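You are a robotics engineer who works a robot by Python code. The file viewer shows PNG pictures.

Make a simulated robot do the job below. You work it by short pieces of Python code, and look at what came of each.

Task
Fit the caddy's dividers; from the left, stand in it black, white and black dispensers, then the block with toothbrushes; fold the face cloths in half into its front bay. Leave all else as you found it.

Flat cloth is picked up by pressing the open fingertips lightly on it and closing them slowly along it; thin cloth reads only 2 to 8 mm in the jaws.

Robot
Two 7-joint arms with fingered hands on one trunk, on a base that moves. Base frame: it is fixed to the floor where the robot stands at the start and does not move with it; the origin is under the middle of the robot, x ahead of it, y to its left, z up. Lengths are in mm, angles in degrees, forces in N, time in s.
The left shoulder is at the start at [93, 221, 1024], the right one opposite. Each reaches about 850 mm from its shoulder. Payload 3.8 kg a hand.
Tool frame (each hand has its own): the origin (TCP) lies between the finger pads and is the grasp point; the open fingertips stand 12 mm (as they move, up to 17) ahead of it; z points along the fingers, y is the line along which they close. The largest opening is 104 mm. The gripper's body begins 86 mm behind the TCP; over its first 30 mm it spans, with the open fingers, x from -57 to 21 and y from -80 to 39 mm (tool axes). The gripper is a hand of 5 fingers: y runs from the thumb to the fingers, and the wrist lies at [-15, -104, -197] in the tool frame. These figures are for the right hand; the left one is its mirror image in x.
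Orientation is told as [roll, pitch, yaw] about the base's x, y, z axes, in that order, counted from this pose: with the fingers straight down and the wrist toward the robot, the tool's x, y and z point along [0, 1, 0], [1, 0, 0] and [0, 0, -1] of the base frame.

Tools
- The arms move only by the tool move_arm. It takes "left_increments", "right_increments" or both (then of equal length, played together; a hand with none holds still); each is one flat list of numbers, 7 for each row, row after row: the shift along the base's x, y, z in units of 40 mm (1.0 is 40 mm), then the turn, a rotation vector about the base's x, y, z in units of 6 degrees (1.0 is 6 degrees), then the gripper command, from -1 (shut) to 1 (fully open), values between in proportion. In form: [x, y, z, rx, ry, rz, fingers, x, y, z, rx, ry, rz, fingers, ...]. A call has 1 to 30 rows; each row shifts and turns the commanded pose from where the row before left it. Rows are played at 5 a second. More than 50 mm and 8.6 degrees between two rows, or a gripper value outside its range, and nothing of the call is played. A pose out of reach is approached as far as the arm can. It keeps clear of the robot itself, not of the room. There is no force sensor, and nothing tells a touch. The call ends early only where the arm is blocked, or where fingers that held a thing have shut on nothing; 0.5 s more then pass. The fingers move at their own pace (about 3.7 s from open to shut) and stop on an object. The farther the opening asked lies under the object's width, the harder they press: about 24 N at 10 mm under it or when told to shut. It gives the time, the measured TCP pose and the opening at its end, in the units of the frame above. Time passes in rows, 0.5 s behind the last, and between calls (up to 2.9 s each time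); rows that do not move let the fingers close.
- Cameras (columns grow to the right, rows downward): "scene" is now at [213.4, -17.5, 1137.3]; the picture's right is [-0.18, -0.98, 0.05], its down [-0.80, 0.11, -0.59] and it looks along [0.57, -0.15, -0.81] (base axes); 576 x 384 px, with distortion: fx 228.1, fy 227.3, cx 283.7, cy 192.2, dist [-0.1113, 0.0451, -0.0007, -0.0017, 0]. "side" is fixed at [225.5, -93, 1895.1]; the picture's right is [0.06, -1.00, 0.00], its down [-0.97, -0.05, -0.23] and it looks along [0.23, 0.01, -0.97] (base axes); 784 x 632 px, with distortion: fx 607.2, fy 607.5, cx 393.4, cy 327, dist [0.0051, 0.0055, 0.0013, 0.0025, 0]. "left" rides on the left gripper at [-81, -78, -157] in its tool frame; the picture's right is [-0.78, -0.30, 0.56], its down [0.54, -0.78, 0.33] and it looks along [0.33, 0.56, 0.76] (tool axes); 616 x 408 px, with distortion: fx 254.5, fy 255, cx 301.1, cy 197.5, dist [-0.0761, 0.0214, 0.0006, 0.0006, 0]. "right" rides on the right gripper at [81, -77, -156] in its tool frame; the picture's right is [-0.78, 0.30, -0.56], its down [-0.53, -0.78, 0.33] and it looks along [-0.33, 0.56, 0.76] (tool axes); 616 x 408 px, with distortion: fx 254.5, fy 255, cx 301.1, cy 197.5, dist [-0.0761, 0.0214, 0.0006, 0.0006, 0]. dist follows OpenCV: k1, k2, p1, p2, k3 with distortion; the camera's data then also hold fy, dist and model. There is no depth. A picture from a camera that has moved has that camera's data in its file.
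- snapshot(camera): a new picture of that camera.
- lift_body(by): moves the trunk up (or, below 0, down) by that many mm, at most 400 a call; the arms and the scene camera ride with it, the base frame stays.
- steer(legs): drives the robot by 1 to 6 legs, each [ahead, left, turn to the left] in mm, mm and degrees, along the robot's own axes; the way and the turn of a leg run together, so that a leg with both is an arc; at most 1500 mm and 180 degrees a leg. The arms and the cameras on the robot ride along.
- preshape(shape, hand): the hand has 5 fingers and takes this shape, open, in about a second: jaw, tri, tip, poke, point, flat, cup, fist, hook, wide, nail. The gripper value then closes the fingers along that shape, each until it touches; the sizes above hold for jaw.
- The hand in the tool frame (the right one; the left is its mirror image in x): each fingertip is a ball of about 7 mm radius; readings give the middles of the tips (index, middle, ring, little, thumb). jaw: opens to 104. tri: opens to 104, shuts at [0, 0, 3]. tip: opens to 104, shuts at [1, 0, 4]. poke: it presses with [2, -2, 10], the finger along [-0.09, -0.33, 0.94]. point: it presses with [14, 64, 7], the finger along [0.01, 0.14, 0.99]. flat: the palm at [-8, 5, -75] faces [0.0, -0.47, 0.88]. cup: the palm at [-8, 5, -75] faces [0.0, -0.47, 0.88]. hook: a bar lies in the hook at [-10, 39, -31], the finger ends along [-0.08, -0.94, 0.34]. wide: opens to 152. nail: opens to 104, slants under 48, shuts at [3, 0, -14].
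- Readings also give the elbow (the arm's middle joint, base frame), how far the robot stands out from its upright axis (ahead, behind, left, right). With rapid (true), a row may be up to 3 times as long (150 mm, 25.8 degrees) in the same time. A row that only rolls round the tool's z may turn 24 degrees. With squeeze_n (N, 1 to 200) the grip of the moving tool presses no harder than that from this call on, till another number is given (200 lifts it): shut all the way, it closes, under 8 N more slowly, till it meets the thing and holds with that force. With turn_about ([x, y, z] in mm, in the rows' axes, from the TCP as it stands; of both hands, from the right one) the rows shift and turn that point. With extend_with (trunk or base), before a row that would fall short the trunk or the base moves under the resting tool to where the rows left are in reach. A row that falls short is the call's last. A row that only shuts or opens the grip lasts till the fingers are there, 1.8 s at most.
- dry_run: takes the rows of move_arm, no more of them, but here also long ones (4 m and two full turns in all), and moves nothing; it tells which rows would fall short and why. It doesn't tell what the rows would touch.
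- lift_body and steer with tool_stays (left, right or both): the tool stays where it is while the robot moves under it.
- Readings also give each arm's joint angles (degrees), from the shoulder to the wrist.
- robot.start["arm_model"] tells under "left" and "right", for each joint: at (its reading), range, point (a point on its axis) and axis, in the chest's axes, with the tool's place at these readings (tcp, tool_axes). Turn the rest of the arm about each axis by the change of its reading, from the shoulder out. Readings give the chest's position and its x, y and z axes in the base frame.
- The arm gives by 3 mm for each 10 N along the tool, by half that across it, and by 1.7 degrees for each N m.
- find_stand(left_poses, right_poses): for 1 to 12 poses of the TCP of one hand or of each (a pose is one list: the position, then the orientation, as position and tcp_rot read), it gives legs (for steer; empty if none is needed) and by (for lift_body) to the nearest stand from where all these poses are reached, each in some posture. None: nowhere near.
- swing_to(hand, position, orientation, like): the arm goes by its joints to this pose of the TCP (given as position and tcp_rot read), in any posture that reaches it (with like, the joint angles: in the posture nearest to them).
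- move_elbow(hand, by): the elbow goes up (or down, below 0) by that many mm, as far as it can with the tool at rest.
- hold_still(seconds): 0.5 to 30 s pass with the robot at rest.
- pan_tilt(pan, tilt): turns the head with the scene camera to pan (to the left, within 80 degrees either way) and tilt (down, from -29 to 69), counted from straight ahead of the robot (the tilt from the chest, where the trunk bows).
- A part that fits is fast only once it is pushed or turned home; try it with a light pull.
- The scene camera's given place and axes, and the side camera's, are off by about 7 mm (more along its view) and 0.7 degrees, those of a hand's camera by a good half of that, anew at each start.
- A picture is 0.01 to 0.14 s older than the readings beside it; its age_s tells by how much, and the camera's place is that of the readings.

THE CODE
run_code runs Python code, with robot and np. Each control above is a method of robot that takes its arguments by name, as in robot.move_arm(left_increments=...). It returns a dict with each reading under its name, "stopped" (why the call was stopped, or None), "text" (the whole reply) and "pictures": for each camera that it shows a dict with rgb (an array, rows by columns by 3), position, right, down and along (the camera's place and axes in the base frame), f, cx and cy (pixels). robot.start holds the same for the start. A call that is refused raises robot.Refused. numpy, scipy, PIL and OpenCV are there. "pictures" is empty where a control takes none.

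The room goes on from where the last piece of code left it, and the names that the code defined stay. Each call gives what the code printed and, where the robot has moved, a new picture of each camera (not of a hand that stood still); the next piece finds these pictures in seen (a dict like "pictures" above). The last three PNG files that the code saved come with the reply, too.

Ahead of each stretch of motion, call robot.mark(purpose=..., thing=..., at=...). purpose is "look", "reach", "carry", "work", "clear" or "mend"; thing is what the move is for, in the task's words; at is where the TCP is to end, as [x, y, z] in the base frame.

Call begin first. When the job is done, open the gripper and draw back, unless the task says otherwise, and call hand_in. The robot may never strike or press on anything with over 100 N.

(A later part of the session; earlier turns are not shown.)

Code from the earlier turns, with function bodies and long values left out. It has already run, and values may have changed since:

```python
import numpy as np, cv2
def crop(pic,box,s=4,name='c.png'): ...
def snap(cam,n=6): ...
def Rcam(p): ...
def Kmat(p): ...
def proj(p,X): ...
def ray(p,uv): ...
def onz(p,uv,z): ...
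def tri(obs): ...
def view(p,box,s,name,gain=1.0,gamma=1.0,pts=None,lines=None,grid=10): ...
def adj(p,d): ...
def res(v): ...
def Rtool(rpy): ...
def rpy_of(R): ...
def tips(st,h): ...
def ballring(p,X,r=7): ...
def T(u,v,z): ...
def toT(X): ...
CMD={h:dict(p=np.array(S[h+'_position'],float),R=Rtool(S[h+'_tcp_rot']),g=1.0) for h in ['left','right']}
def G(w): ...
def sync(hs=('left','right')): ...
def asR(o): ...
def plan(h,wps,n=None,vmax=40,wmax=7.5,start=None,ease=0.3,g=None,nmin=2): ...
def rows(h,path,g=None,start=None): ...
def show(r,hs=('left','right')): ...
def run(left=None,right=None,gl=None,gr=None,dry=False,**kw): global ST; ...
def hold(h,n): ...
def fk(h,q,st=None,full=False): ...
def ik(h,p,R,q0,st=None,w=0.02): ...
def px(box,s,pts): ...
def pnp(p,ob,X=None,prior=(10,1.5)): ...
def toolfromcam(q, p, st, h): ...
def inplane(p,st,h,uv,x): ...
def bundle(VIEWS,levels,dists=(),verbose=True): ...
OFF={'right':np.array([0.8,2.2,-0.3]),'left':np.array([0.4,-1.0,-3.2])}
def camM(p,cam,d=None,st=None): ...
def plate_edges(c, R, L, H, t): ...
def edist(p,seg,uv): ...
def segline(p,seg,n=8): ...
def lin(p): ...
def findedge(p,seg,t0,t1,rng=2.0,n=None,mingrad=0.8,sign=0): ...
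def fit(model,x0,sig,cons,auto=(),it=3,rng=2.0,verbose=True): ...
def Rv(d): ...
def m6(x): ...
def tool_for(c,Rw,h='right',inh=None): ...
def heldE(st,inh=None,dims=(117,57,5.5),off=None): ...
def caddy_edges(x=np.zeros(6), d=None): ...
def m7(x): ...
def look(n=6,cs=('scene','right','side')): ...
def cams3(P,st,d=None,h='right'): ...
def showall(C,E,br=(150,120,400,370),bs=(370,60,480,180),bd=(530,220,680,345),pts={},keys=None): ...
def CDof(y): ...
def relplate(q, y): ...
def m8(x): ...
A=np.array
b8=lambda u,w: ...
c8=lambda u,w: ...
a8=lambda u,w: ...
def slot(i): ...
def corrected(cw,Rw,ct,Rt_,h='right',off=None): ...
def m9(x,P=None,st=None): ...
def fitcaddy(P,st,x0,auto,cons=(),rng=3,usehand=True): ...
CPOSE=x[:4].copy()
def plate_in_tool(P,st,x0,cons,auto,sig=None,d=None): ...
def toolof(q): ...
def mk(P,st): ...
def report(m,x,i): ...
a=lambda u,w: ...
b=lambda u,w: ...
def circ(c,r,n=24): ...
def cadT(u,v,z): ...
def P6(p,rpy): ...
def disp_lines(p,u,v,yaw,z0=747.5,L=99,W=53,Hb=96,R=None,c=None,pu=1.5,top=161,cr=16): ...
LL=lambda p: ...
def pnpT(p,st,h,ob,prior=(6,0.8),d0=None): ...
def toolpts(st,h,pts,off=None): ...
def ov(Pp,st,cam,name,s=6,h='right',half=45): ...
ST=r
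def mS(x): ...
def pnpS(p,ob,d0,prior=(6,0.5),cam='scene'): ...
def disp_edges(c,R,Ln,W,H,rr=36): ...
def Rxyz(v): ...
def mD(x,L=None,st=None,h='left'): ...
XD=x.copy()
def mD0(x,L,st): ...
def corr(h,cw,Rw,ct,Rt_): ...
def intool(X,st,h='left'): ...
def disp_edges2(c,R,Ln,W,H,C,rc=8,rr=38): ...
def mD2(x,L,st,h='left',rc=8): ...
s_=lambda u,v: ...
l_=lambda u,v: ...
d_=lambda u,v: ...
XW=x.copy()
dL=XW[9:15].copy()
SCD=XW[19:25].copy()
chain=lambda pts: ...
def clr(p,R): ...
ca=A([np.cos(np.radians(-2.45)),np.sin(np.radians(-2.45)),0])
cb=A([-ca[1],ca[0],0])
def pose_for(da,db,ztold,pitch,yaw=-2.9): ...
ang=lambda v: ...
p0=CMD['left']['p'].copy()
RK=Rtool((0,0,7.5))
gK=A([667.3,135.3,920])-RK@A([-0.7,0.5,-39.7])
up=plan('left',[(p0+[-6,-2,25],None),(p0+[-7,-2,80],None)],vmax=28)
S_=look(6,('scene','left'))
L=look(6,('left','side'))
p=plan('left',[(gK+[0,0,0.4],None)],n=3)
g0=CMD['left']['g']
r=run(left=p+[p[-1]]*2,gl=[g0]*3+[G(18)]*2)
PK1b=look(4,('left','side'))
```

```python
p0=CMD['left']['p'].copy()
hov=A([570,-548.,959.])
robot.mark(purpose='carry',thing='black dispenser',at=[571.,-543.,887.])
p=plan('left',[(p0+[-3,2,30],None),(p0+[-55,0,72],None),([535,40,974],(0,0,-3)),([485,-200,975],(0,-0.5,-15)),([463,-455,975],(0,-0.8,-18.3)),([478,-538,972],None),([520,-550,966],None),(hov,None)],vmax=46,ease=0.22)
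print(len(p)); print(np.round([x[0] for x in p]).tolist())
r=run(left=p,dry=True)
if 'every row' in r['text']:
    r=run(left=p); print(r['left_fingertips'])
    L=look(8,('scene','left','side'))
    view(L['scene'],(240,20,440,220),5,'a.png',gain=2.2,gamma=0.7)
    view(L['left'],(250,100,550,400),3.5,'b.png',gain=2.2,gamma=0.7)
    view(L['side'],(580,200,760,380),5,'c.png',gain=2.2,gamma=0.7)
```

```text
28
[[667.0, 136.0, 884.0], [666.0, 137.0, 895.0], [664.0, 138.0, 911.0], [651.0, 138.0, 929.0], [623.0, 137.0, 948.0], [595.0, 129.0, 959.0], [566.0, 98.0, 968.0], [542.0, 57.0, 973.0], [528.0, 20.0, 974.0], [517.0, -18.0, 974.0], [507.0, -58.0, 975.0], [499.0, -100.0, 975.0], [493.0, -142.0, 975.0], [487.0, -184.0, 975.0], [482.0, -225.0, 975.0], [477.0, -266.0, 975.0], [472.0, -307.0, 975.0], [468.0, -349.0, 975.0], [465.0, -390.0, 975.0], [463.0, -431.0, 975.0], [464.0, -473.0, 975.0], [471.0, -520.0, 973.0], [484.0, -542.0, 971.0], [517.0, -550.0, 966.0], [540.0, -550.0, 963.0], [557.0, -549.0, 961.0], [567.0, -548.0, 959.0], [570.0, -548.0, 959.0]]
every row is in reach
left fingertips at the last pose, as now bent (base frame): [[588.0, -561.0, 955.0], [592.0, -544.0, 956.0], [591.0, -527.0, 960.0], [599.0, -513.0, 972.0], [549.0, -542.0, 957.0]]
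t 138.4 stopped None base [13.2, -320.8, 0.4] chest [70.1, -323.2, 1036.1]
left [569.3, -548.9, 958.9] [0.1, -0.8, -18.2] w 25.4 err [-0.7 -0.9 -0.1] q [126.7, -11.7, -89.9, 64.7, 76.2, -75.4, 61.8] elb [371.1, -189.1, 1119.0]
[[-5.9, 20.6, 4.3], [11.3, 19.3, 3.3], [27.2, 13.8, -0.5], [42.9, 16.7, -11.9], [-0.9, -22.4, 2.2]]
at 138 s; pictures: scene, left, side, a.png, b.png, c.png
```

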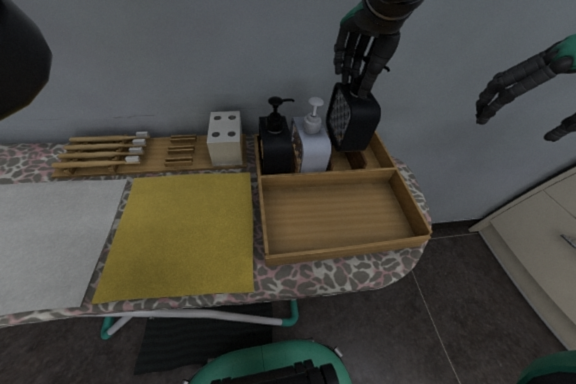

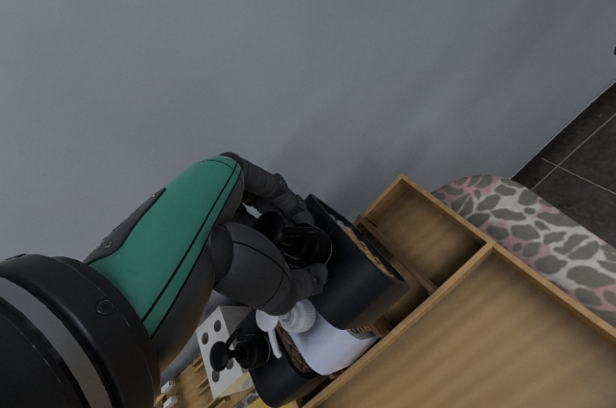

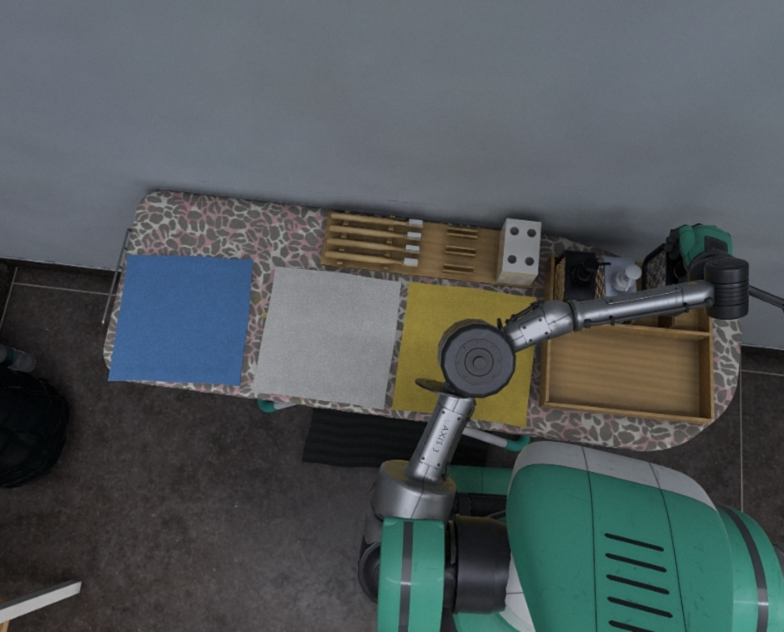

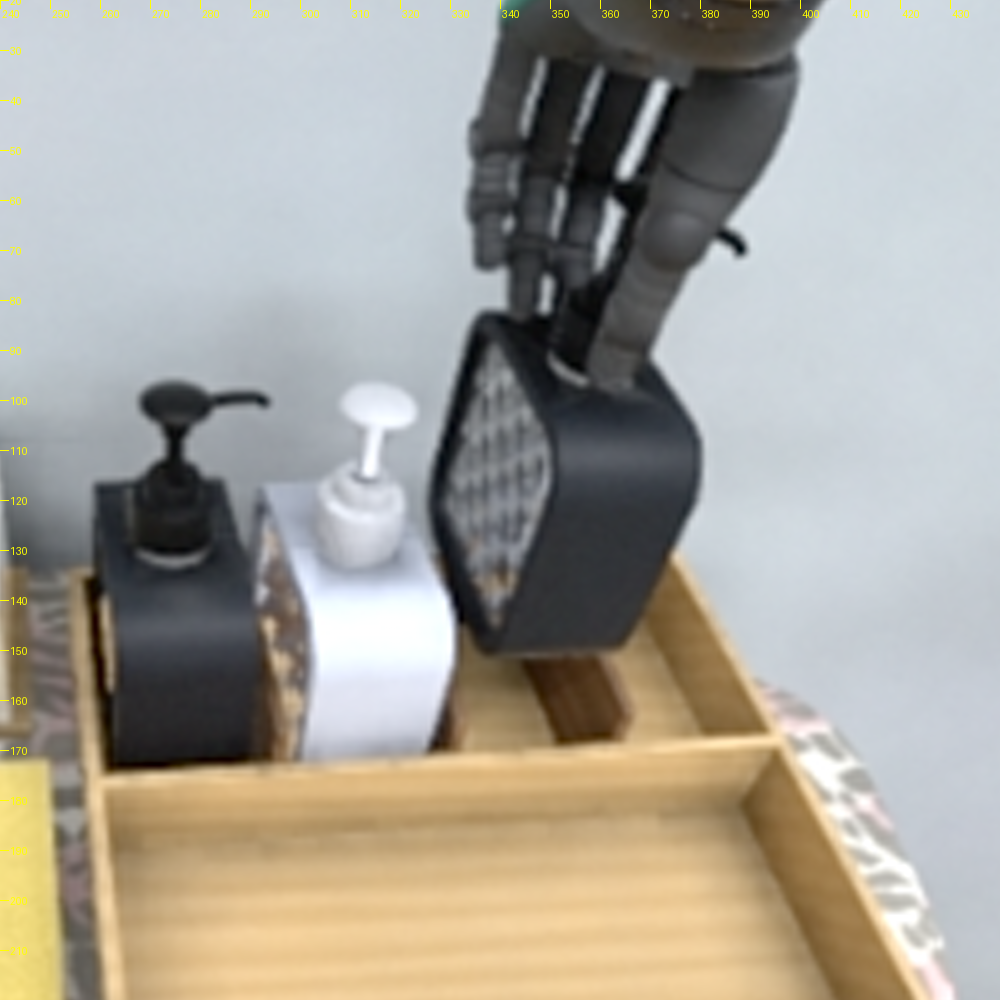

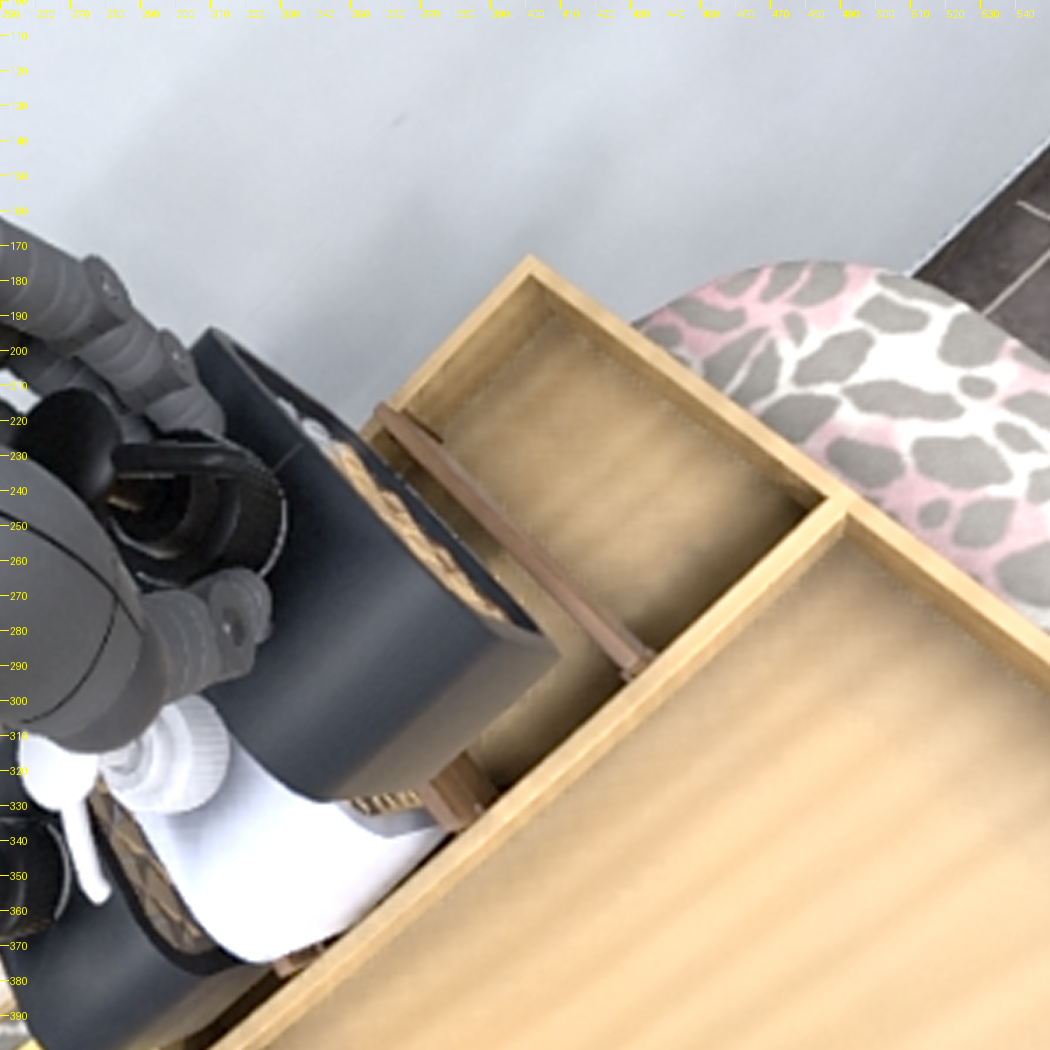

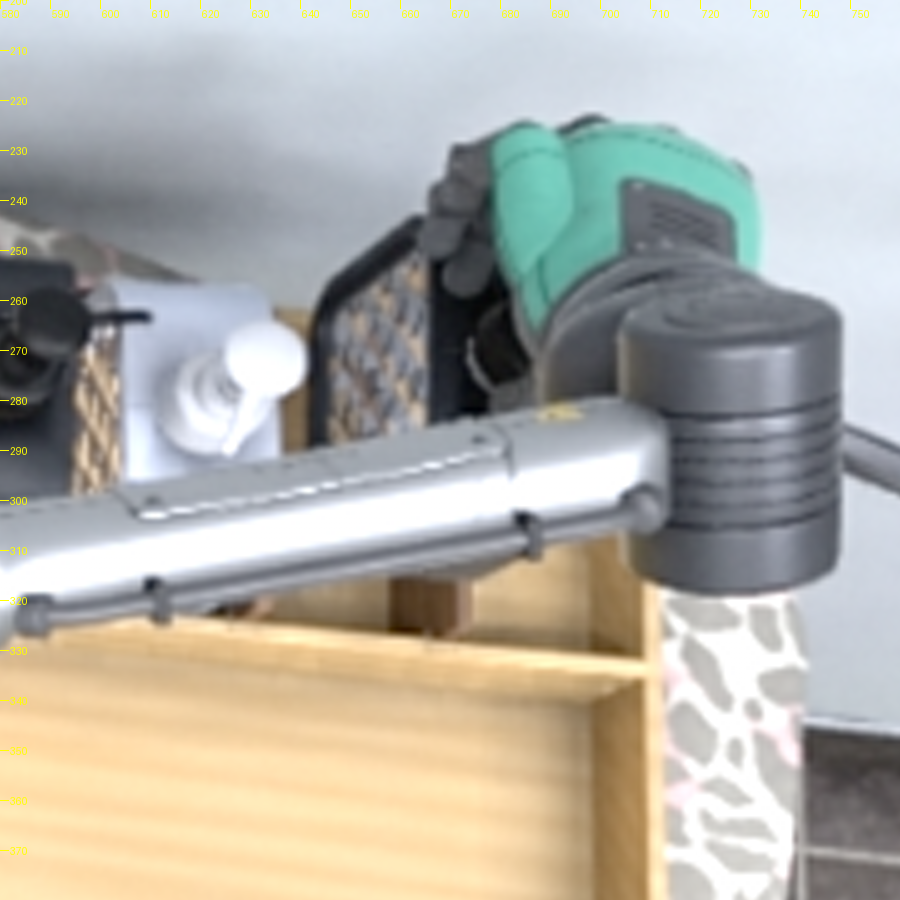

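```python
PK1c=L; SK1c=ST
s_=lambda u,v:(240+u/5,20+v/5); l_=lambda u,v:(250+u/3.5,100+v/3.5); d_=lambda u,v:(580+u/5,200+v/5)
cons=[('s',('fb_s',0),s_(489,656)),('s',('fb_s',1),s_(622,651)),('s','fr',[s_(680,540),s_(645,610)]),('s','bl',[s_(465,360),s_(442,440)]),('s','lb',[s_(458,600)]),
 ('r',('bt_r',1),l_(211,327)),('r',('fb_r',1),l_(560,657)),('r','fb_r',[l_(440,770),l_(520,700)]),('r','rb',[l_(440,520),l_(520,607)]),('d','lb',[d_(309,380),d_(309,440)]),('d','bl',[d_(360,255),d_(400,227)]),
 ('r',('back_in',1),l_(533,277)),('r',('mid_f',1),l_(846,513)),('r',('back_fl',1),l_(553,311))]
autoD=[('r','back_in',0.82,0.97),('r','back_out',0.82,0.97),('r','mid_b',0.55,0.7),('r','mid_b',0.8,0.97),('r','mid_f',0.15,0.95),('r','right_out',0.03,0.7),('r','right_in',0.03,0.4),('r','right_in',0.5,0.7),
 ('s','left_out',0.1,0.9),('s','right_out',0.1,0.4),('s','mid_f',0.05,0.95),
 ('d','left_out',0.5,0.95),('d','left_in',0.5,0.95),('d','mid_b',0.8,0.95),('d','right_out',0.4,0.9),
 ('r','fb_r',0.1,0.9),('r','rb',0.2,0.9),('r','br',0.2,0.8),('r','fl',0.1,0.5),('s','fb_s',0.1,0.9),('s','fr',0.2,0.9),('s','bl',0.2,0.8),('s','lb',0.2,0.9),('s','rt',0.5,0.9),('d','lb',0.5,0.95),('d','bl',0.2,0.9)]
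x0=np.r_[572,-555,834,0,0,-2.45,XW[6:9],dL,CPOSE,SCD]
sig=[10,10,2,2,2,3,1,1,1.5]+[4,4,3,.6,.6,.6]+[1,1,.01,.3]+[1,1,1,.1,.1,.1]
x,sd,pts=fit(lambda x:mD2(x,L,ST),x0,sig,cons,autoD,it=4,rng=2)
print(np.round(x,2).tolist()); print(np.round(sd,2).tolist())
E,C=mD2(x,L,ST); XK=x.copy()
view(C['s'],(270,50,430,210),6,'a.png',gain=2.2,gamma=0.7,lines=[segline(C['s'],e) for k,e in E.items() if 'rib' not in k and k[-2:] not in('_r','_d') and k not in('fb','bt')],pts=pts['s'])
view(C['r'],(250,100,550,400),3.5,'b.png',gain=2.2,gamma=0.7,lines=[segline(C['r'],e) for k,e in E.items() if k[-2:] not in('_s','_d') and k not in('fb','bt')],pts=pts['r'])
```

```text
r/back_in n8 -0.11±0.08; r/back_out n8 0.00±0.07; r/mid_b n9 -0.10±0.06; r/mid_b n11 -0.00±0.04; r/mid_f n51 0.09±0.13; r/right_out n50 0.10±0.10; r/right_in n22 -0.00±0.04; r/right_in n19 -0.09±0.04; s/left_out n22 -0.20±0.23; s/right_out n7 0.42±0.05; s/mid_f n8 -0.19±0.20; d/left_out n16 0.12±0.34; d/left_in n15 0.12±0.25; d/mid_b n5 0.12±0.05; d/right_out n14 -0.20±0.32; r/fb_r n11 0.11±0.23; r/rb n11 -0.12±0.12; r/br n5 -0.04±0.20; r/fl n2 0.53±0.14; s/fb_s n5 0.22±0.63; s/fr n4 0.12±0.06; s/bl n4 0.16±0.06; s/lb n1 -0.61±0.00; s/rt n2 -0.51±0.36; d/lb n3 0.18±0.35; d/bl n3 0.01±0.11
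[575.69, -550.57, 835.07, 1.59, -1.24, -2.04, 103.63, 57.17, 98.39, 7.71, -5.98, -8.77, -0.09, 1.13, -0.66, -5.67, -1.85, -0.0, 1.21, -8.76, 4.41, 7.76, -0.34, -0.3, -0.02]
[0.71, 0.45, 1.02, 0.54, 0.91, 0.43, 0.75, 0.59, 1.39, 1.03, 1.21, 1.0, 0.41, 0.39, 0.17, 0.41, 0.39, 0.01, 0.15, 1.24, 0.86, 1.31, 0.1, 0.1, 0.11]
at 138 s; pictures: a.png, b.png
```

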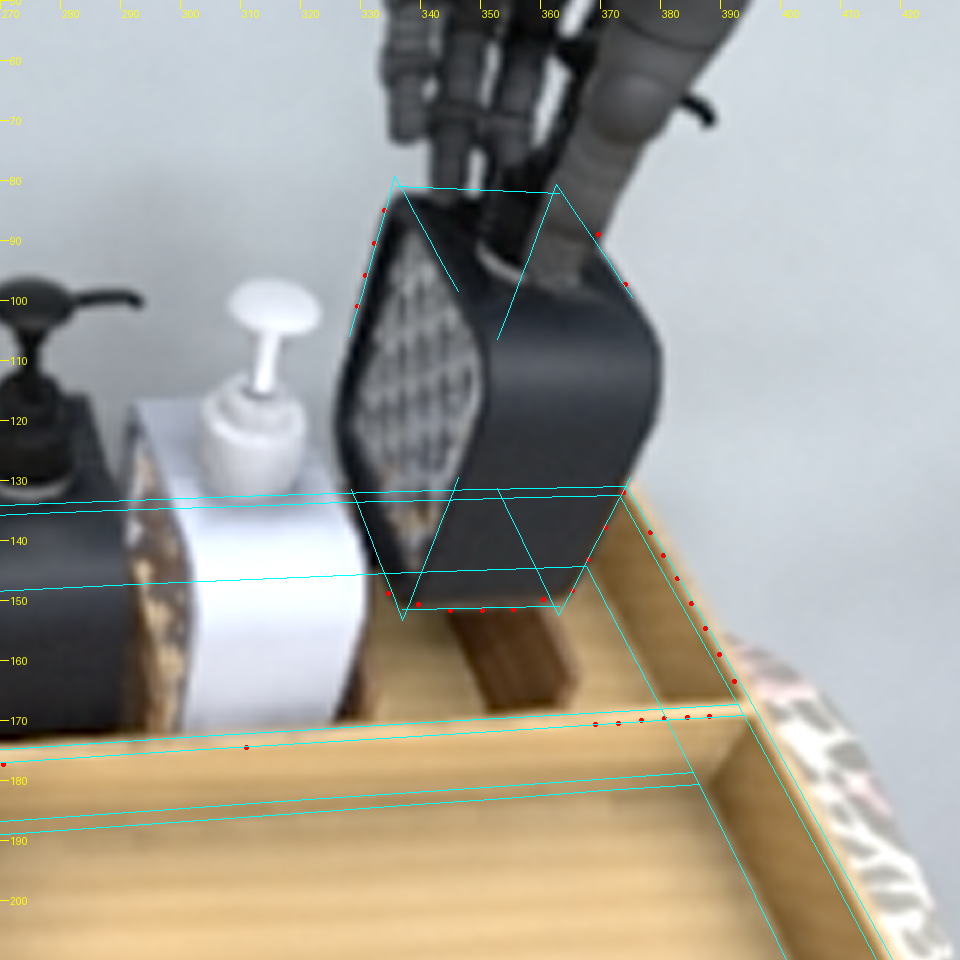

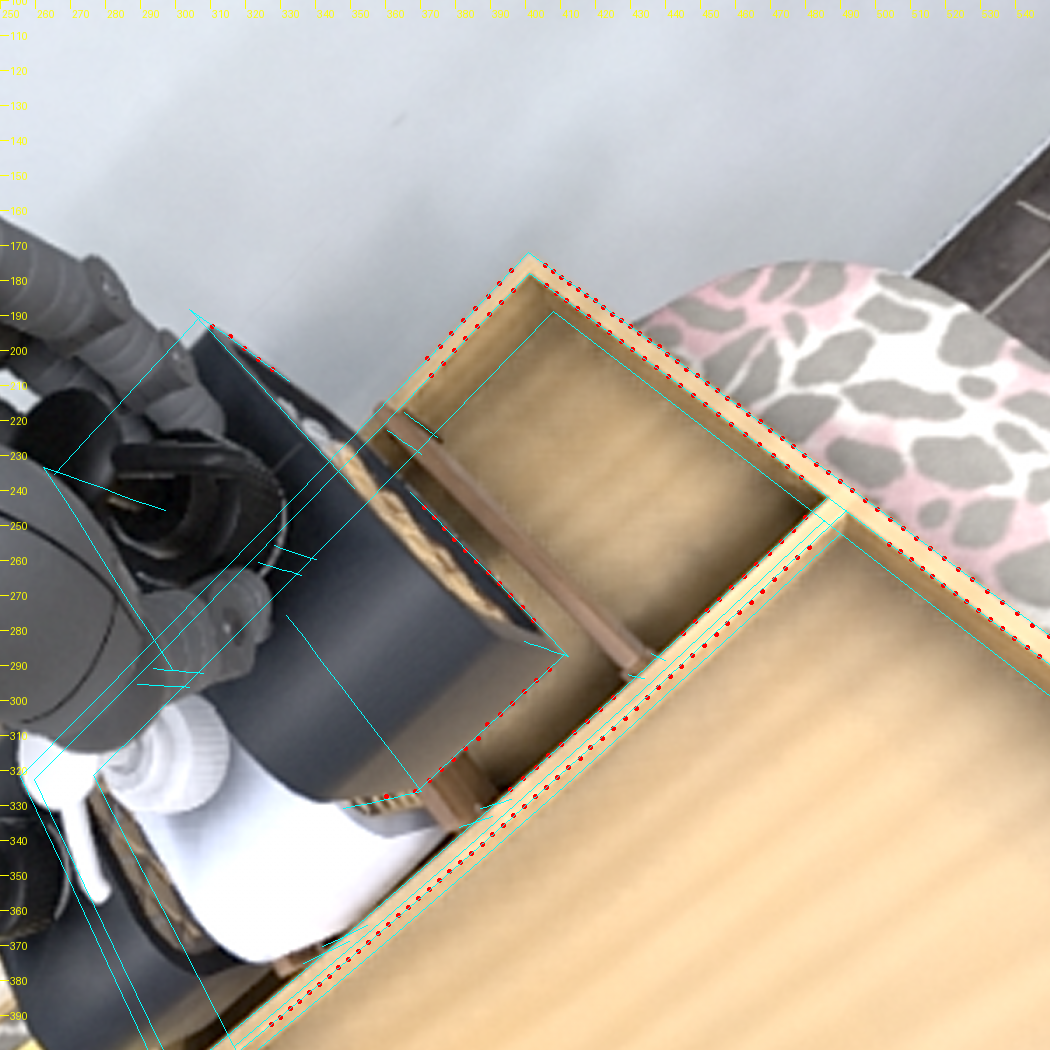

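```python
cons2=[c for c in cons]+[('s',('back_out',0),s_(68,570)),('s',('mid_f',1),s_(782,747)),('s',('mid_f',0),s_(103,792))]
x0=np.r_[572,-555,840,0,0,-2.45,XD[6:9],dL,CPOSE,SCD]
sig=[10,10,1.5,1.5,1.5,3,1,0.7,1]+[4,4,1.5,.4,.4,.4]+[1,1,.01,.3]+[.4,.4,.4,.04,.04,.04]
x,sd,pts=fit(lambda x:mD2(x,L,ST,rc=0.5),x0,sig,cons2,[a for a in autoD if not(a[0]=='s' and a[1] in('left_out','right_out','mid_f'))],it=4,rng=1.5)
print(np.round(x,2).tolist()); print(np.round(sd,2).tolist())
E,C=mD2(x,L,ST,rc=0.5); XK=x.copy()
view(C['s'],(245,50,405,210),6,'a.png',gain=2.2,gamma=0.7,lines=[segline(C['s'],e) for k,e in E.items() if 'rib' not in k and k[-2:] not in('_r','_d') and k not in('fb','bt')],pts=pts['s'])
view(C['r'],(250,100,550,400),3.5,'b.png',gain=2.2,gamma=0.7,lines=[segline(C['r'],e) for k,e in E.items() if k[-2:] not in('_s','_d') and k not in('fb','bt')],pts=pts['r'])
view(C['d'],(620,220,720,320),9,'c.png',gain=2.2,gamma=0.7,lines=[segline(C['d'],e) for k,e in E.items() if 'rib' not in k and k[-2:] not in('_r','_s') and k not in('fb','bt')],pts=pts['d'])
```

```text
r/back_in n8 -0.00±0.07; r/back_out n8 -0.00±0.04; r/mid_b n9 -0.09±0.05; r/mid_b n12 0.00±0.04; r/mid_f n51 0.10±0.10; r/right_out n51 0.10±0.10; r/right_in n22 -0.00±0.05; r/right_in n19 -0.08±0.04; d/left_out n16 0.12±0.35; d/left_in n15 0.12±0.27; d/mid_b n5 -0.03±0.08; d/right_out n14 -0.19±0.33; r/fb_r n11 0.08±0.20; r/rb n10 -0.10±0.12; r/br n4 -0.08±0.10; r/fl n2 0.15±0.15; s/fb_s n5 0.22±0.62; s/fr n3 0.44±0.14; s/bl n3 0.16±0.06; s/lb n1 -1.09±0.00; d/lb n3 0.31±0.70
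[571.86, -551.48, 839.13, 1.96, 0.09, -1.66, 97.58, 57.13, 88.64, 5.96, -6.15, -10.33, -0.21, 0.49, -0.67, -5.81, -2.09, -0.0, 1.12, -4.29, -2.06, 3.01, -0.31, -0.31, 0.06]
[0.9, 0.48, 0.92, 0.54, 0.89, 0.47, 1.2, 0.53, 0.99, 0.82, 0.96, 0.79, 0.32, 0.3, 0.17, 0.42, 0.41, 0.01, 0.16, 0.53, 0.42, 0.39, 0.04, 0.04, 0.04]
at 138 s; pictures: a.png, b.png, c.png
```

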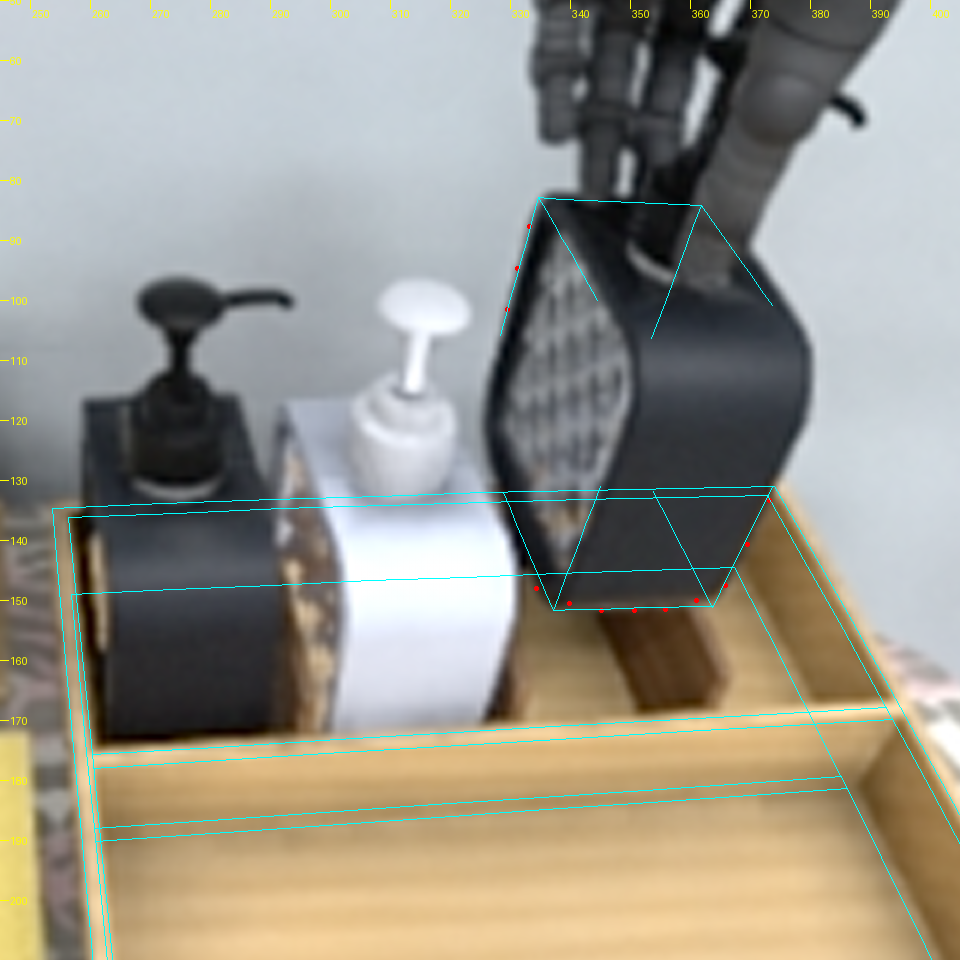

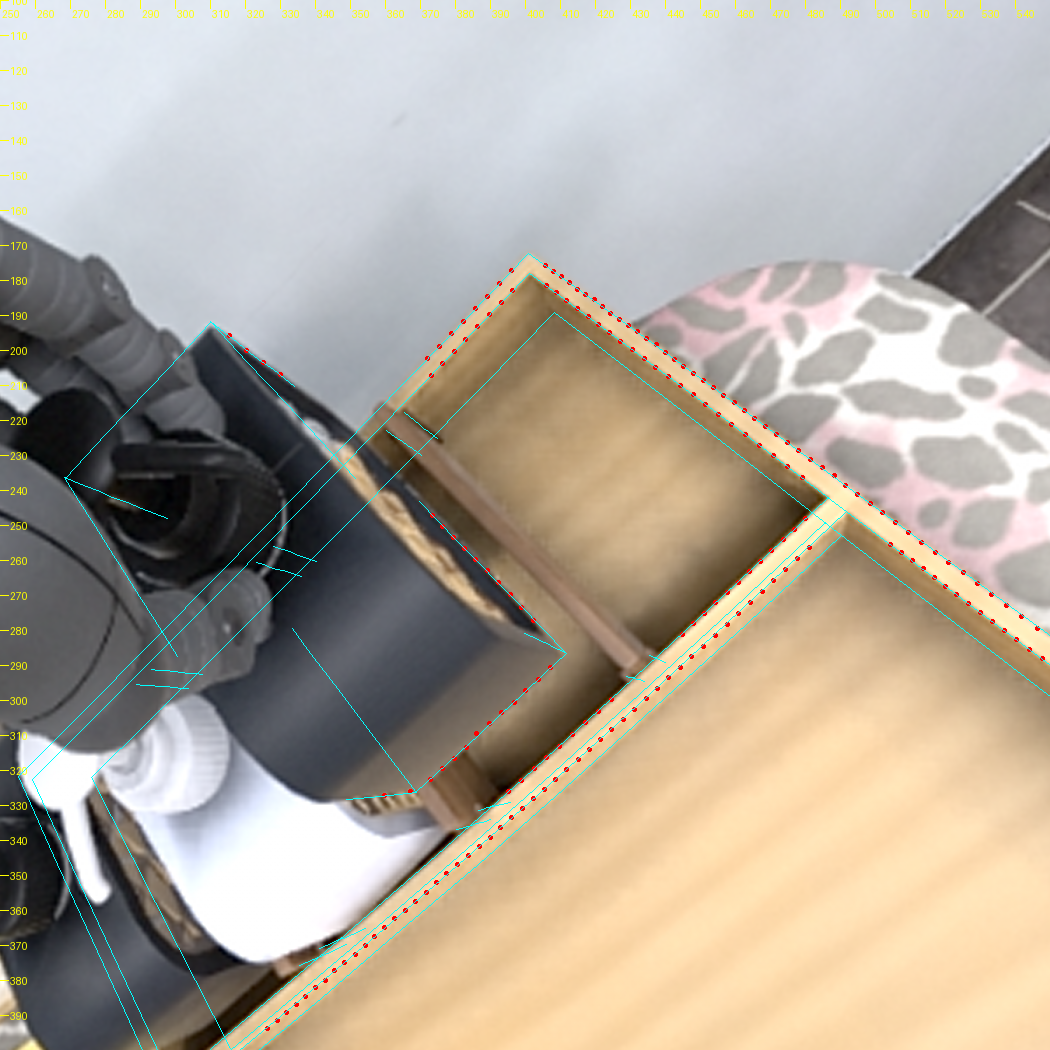

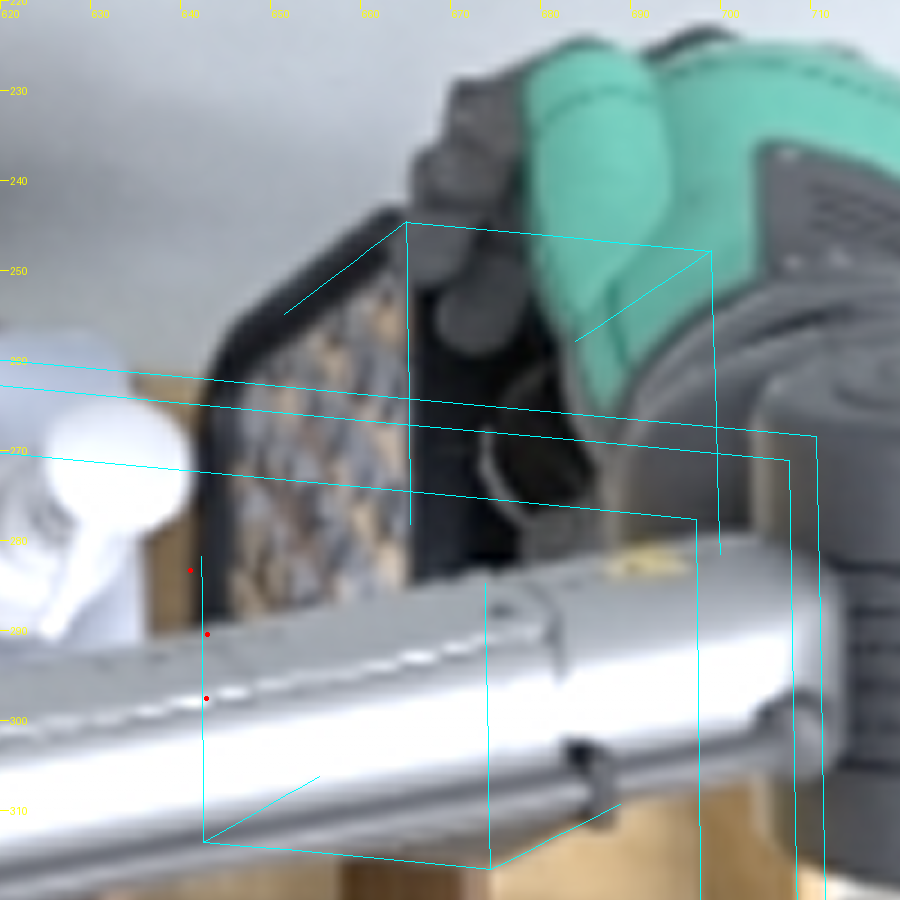

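```python
dL=XK[9:15].copy(); OFF['left']=A(dL[:3])
H0=dict(p=CMD['left']['p'].copy(),R=CMD['left']['R'].copy(),cw=XK[:3].copy(),Rw=Rxyz([1.7,XK[4],-1.85]))
def pose_for(c0,da,db,ztold,pitch=0.3,yaw=-2.4,roll=0):
    D=Rxyz([roll,pitch,yaw])@H0['Rw'].T; ct=A([c0[0],c0[1],H0['cw'][2]])+da*ca+db*cb
    p=ct+D@(H0['p']+OFF['left']-H0['cw'])-OFF['left']; p[2]=ztold; return p,D@H0['R']
c3=(572.8,-552.7)
w=[pose_for(c3,2,0.7,950),pose_for(c3,2,0.7,925)]
for a in w: print(np.round(a[0],1),np.round(rpy_of(a[1]),1))
r=run(left=plan('left',w,vmax=12))
L=look(6,('scene','left','side'))
x0=XK.copy(); x0[:3]=A([c3[0],c3[1],XK[2]-(958.9-r['left_position'][2])])+2*ca+0.7*cb; x0[3:6]=[0,0.3,-2.4]
E,C=mD2(x0,L,ST,rc=0.5)
view(C['s'],(270,50,430,210),6,'a.png',gain=2.2,gamma=0.7,lines=[segline(C['s'],e) for k,e in E.items() if 'rib' not in k and k[-2:] not in('_r','_d') and k not in('fb','bt')])
view(C['r'],(250,100,550,400),3.5,'b.png',gain=2.2,gamma=0.7)
```

```text
[ 573.5 -545.4  950. ] [ -1.7  -1.1 -18.8]
[ 573.5 -545.4  925. ] [ -1.7  -1.1 -18.8]
t 140.4 stopped None base [13.3, -320.8, 0.4] chest [70.2, -323.3, 1036.1]
left [573.3, -546.0, 925.9] [-1.6, -1.2, -18.9] w 25.4 err [-0.2 -0.6  0.9] q [123.0, -9.2, -91.5, 68.8, 73.1, -71.8, 64.4] elb [380.0, -177.0, 1101.9]
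at 140 s; pictures: scene, left, side, a.png, b.png
```

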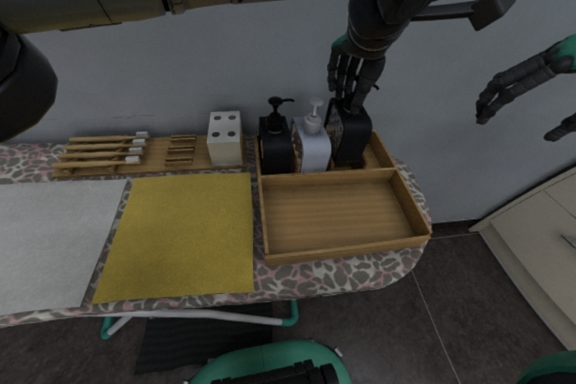

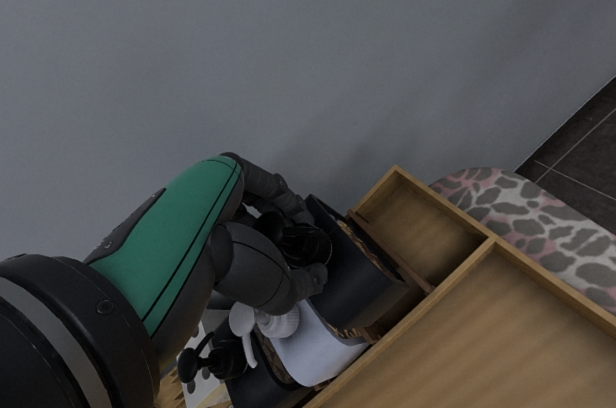

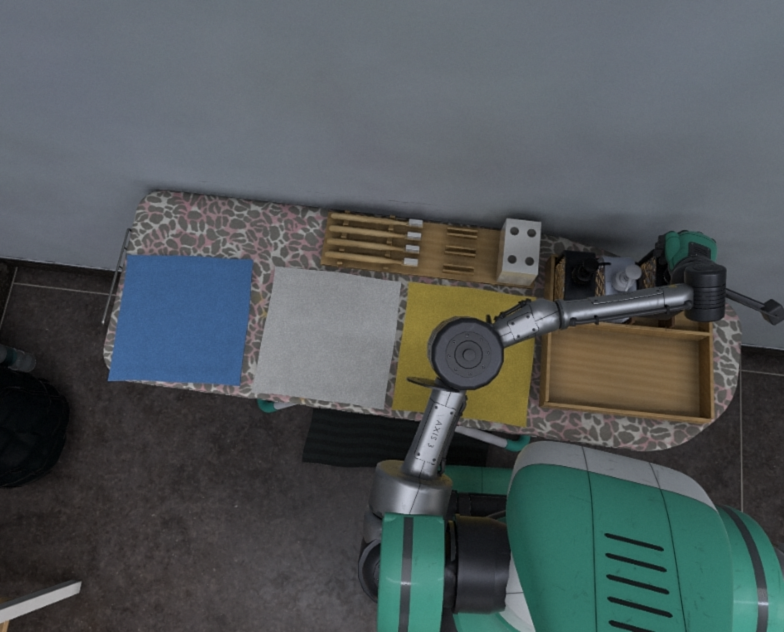

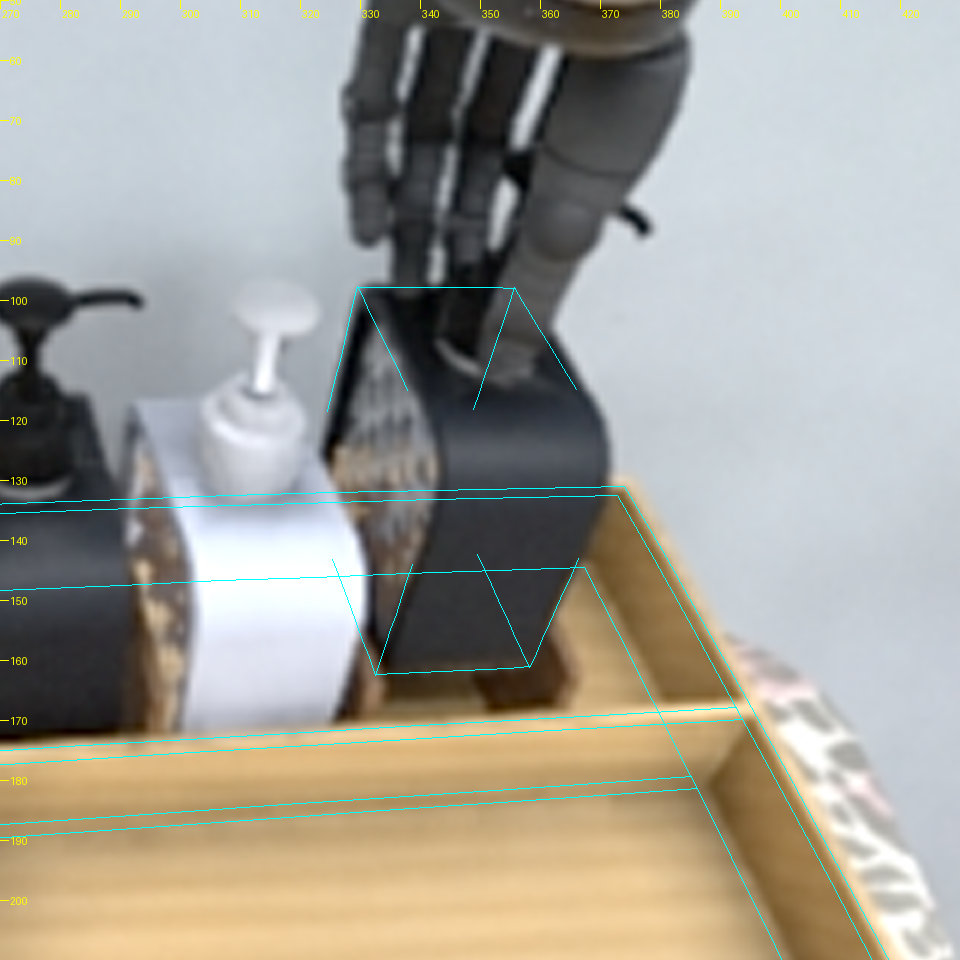

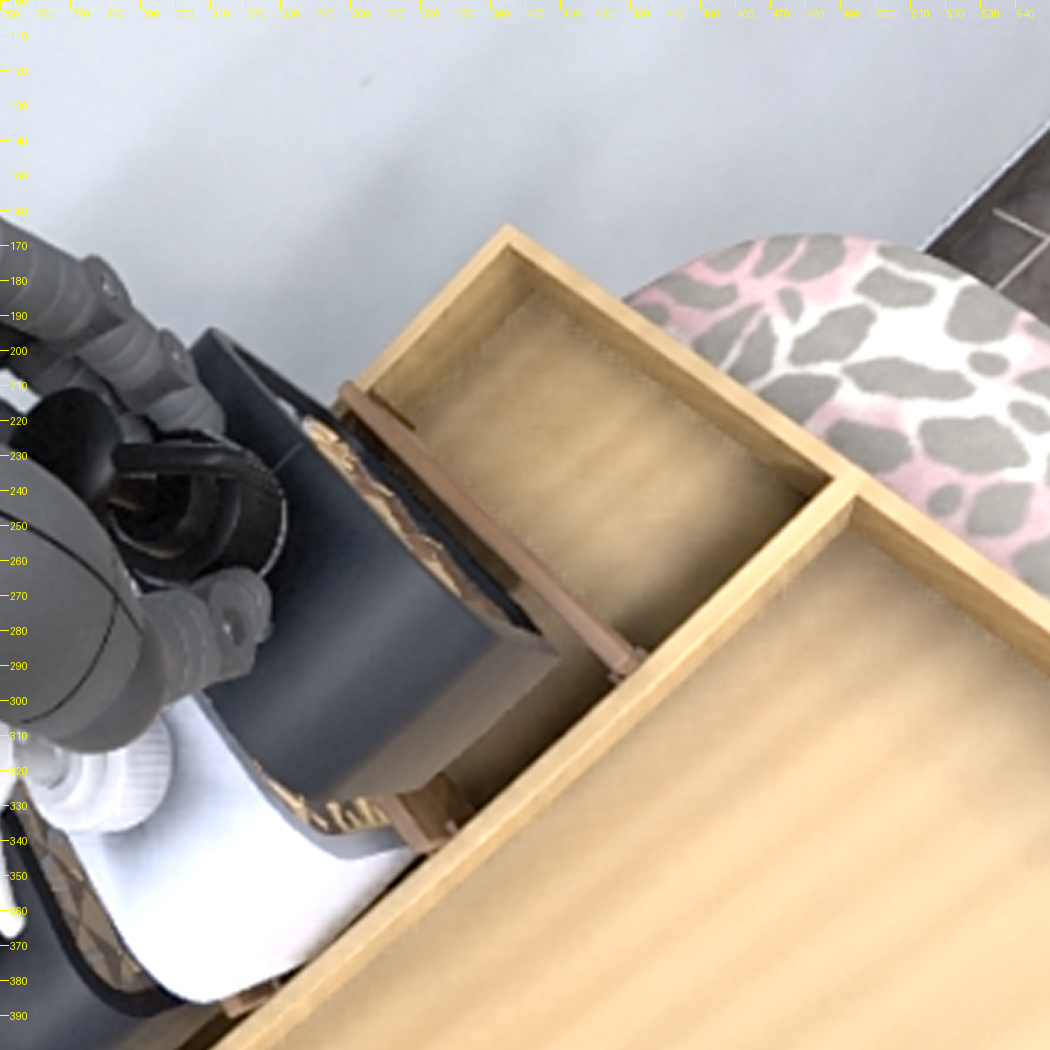

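```python
w=[pose_for(c3,3,2.5,905),pose_for(c3,3,4.8,891),pose_for(c3,3,4.8,885.3)]
r=run(left=plan('left',w,vmax=10))
L=look(6,('scene','left','side'))
view(L['scene'],(270,50,430,210),6,'a.png',gain=2.2,gamma=0.7)
view(L['left'],(250,100,550,400),3.5,'b.png',gain=2.2,gamma=0.7)
```

```text
t 141.9 stopped None base [13.2, -320.8, 0.4] chest [69.9, -323.2, 1035.8]
left [573.5, -542.1, 886.9] [-1.7, -1.1, -18.9] w 25.5 err [-1.2 -0.7  1.6] q [117.4, -7.9, -91.7, 71.8, 67.1, -71.2, 66.7] elb [387.9, -170.0, 1075.0]
at 142 s; pictures: scene, left, side, a.png, b.png
```

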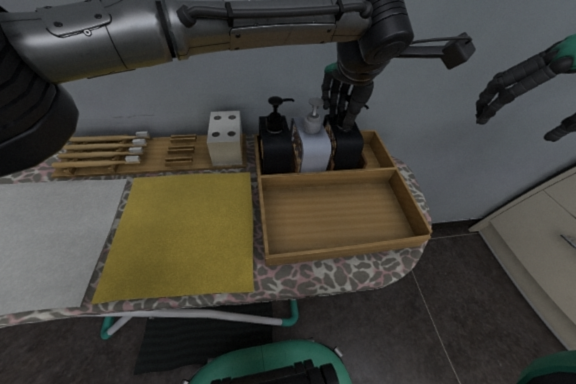

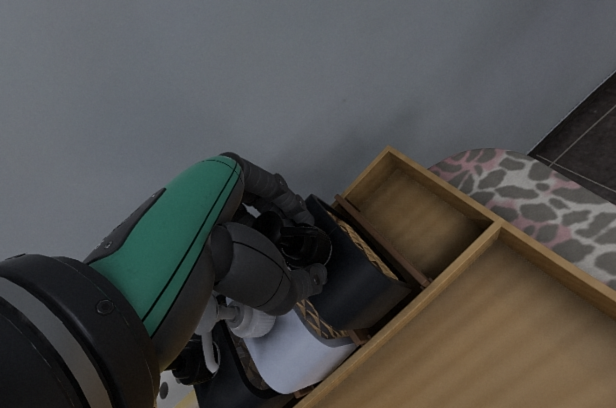

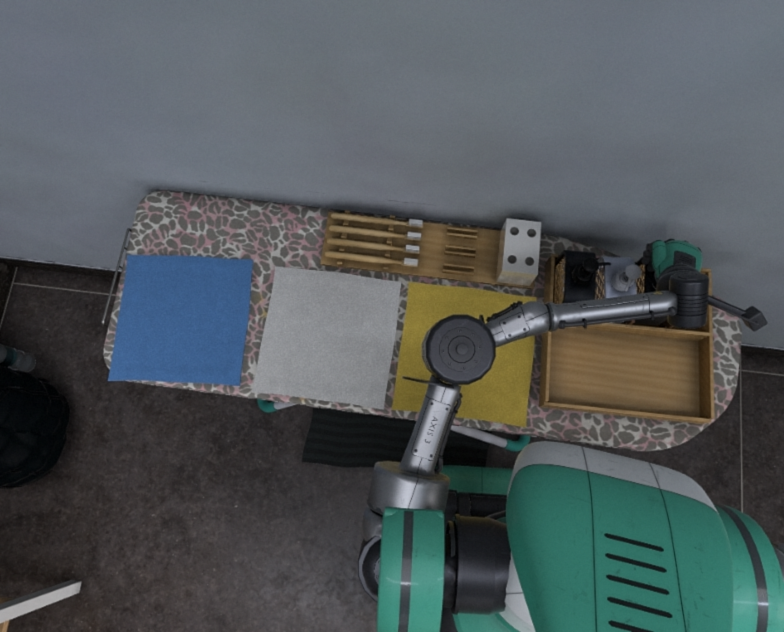

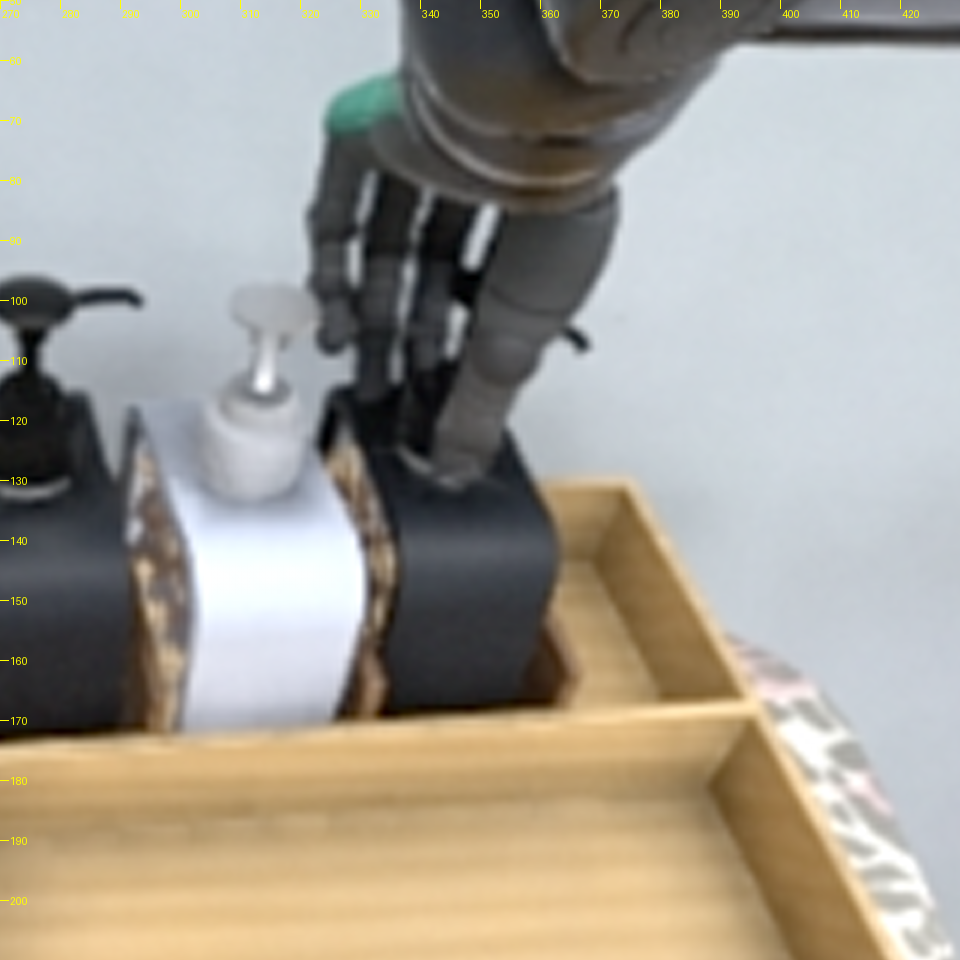

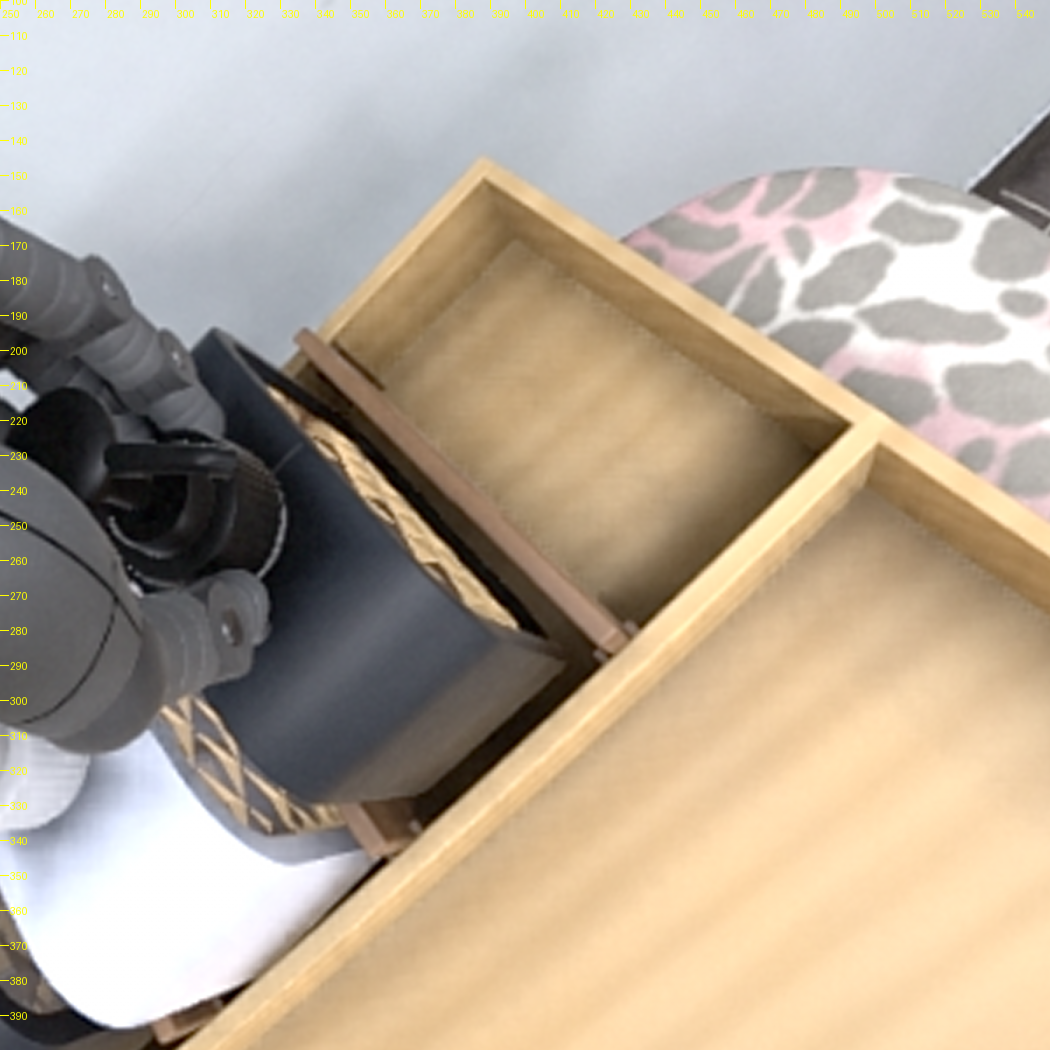

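```python
p0=CMD['left']['p'].copy()
robot.mark(purpose='clear',thing='black dispenser',at=[float(p0[0]),float(p0[1]),968.])
up=plan('left',[(p0+[-2,-2,83],None)],vmax=30)
r=run(left=hold('left',2)+up,gl=G(58))
L=look(8,('scene','left','side','right')); PK1e=L; SK1e=ST
view(L['scene'],(250,70,410,200),7,'a.png',gain=2.2,gamma=0.7)
view(L['left'],(250,100,550,400),3.5,'b.png',gain=2.2,gamma=0.7)
view(L['right'],(220,10,360,220),5,'c.png',gain=2.2,gamma=0.7)
```

```text
t 145.2 stopped None base [13.3, -320.8, 0.4] chest [69.8, -323.3, 1036.4]
left [571.7, -543.4, 969.4] [-1.6, -1.1, -19.0] w 56.8 err [-1.  -0.   1.1] q [123.9, -9.7, -85.1, 66.1, 72.7, -77.1, 60.3] elb [378.2, -178.9, 1108.9]
at 145 s; pictures: scene, left, side, a.png, b.png, c.png
```

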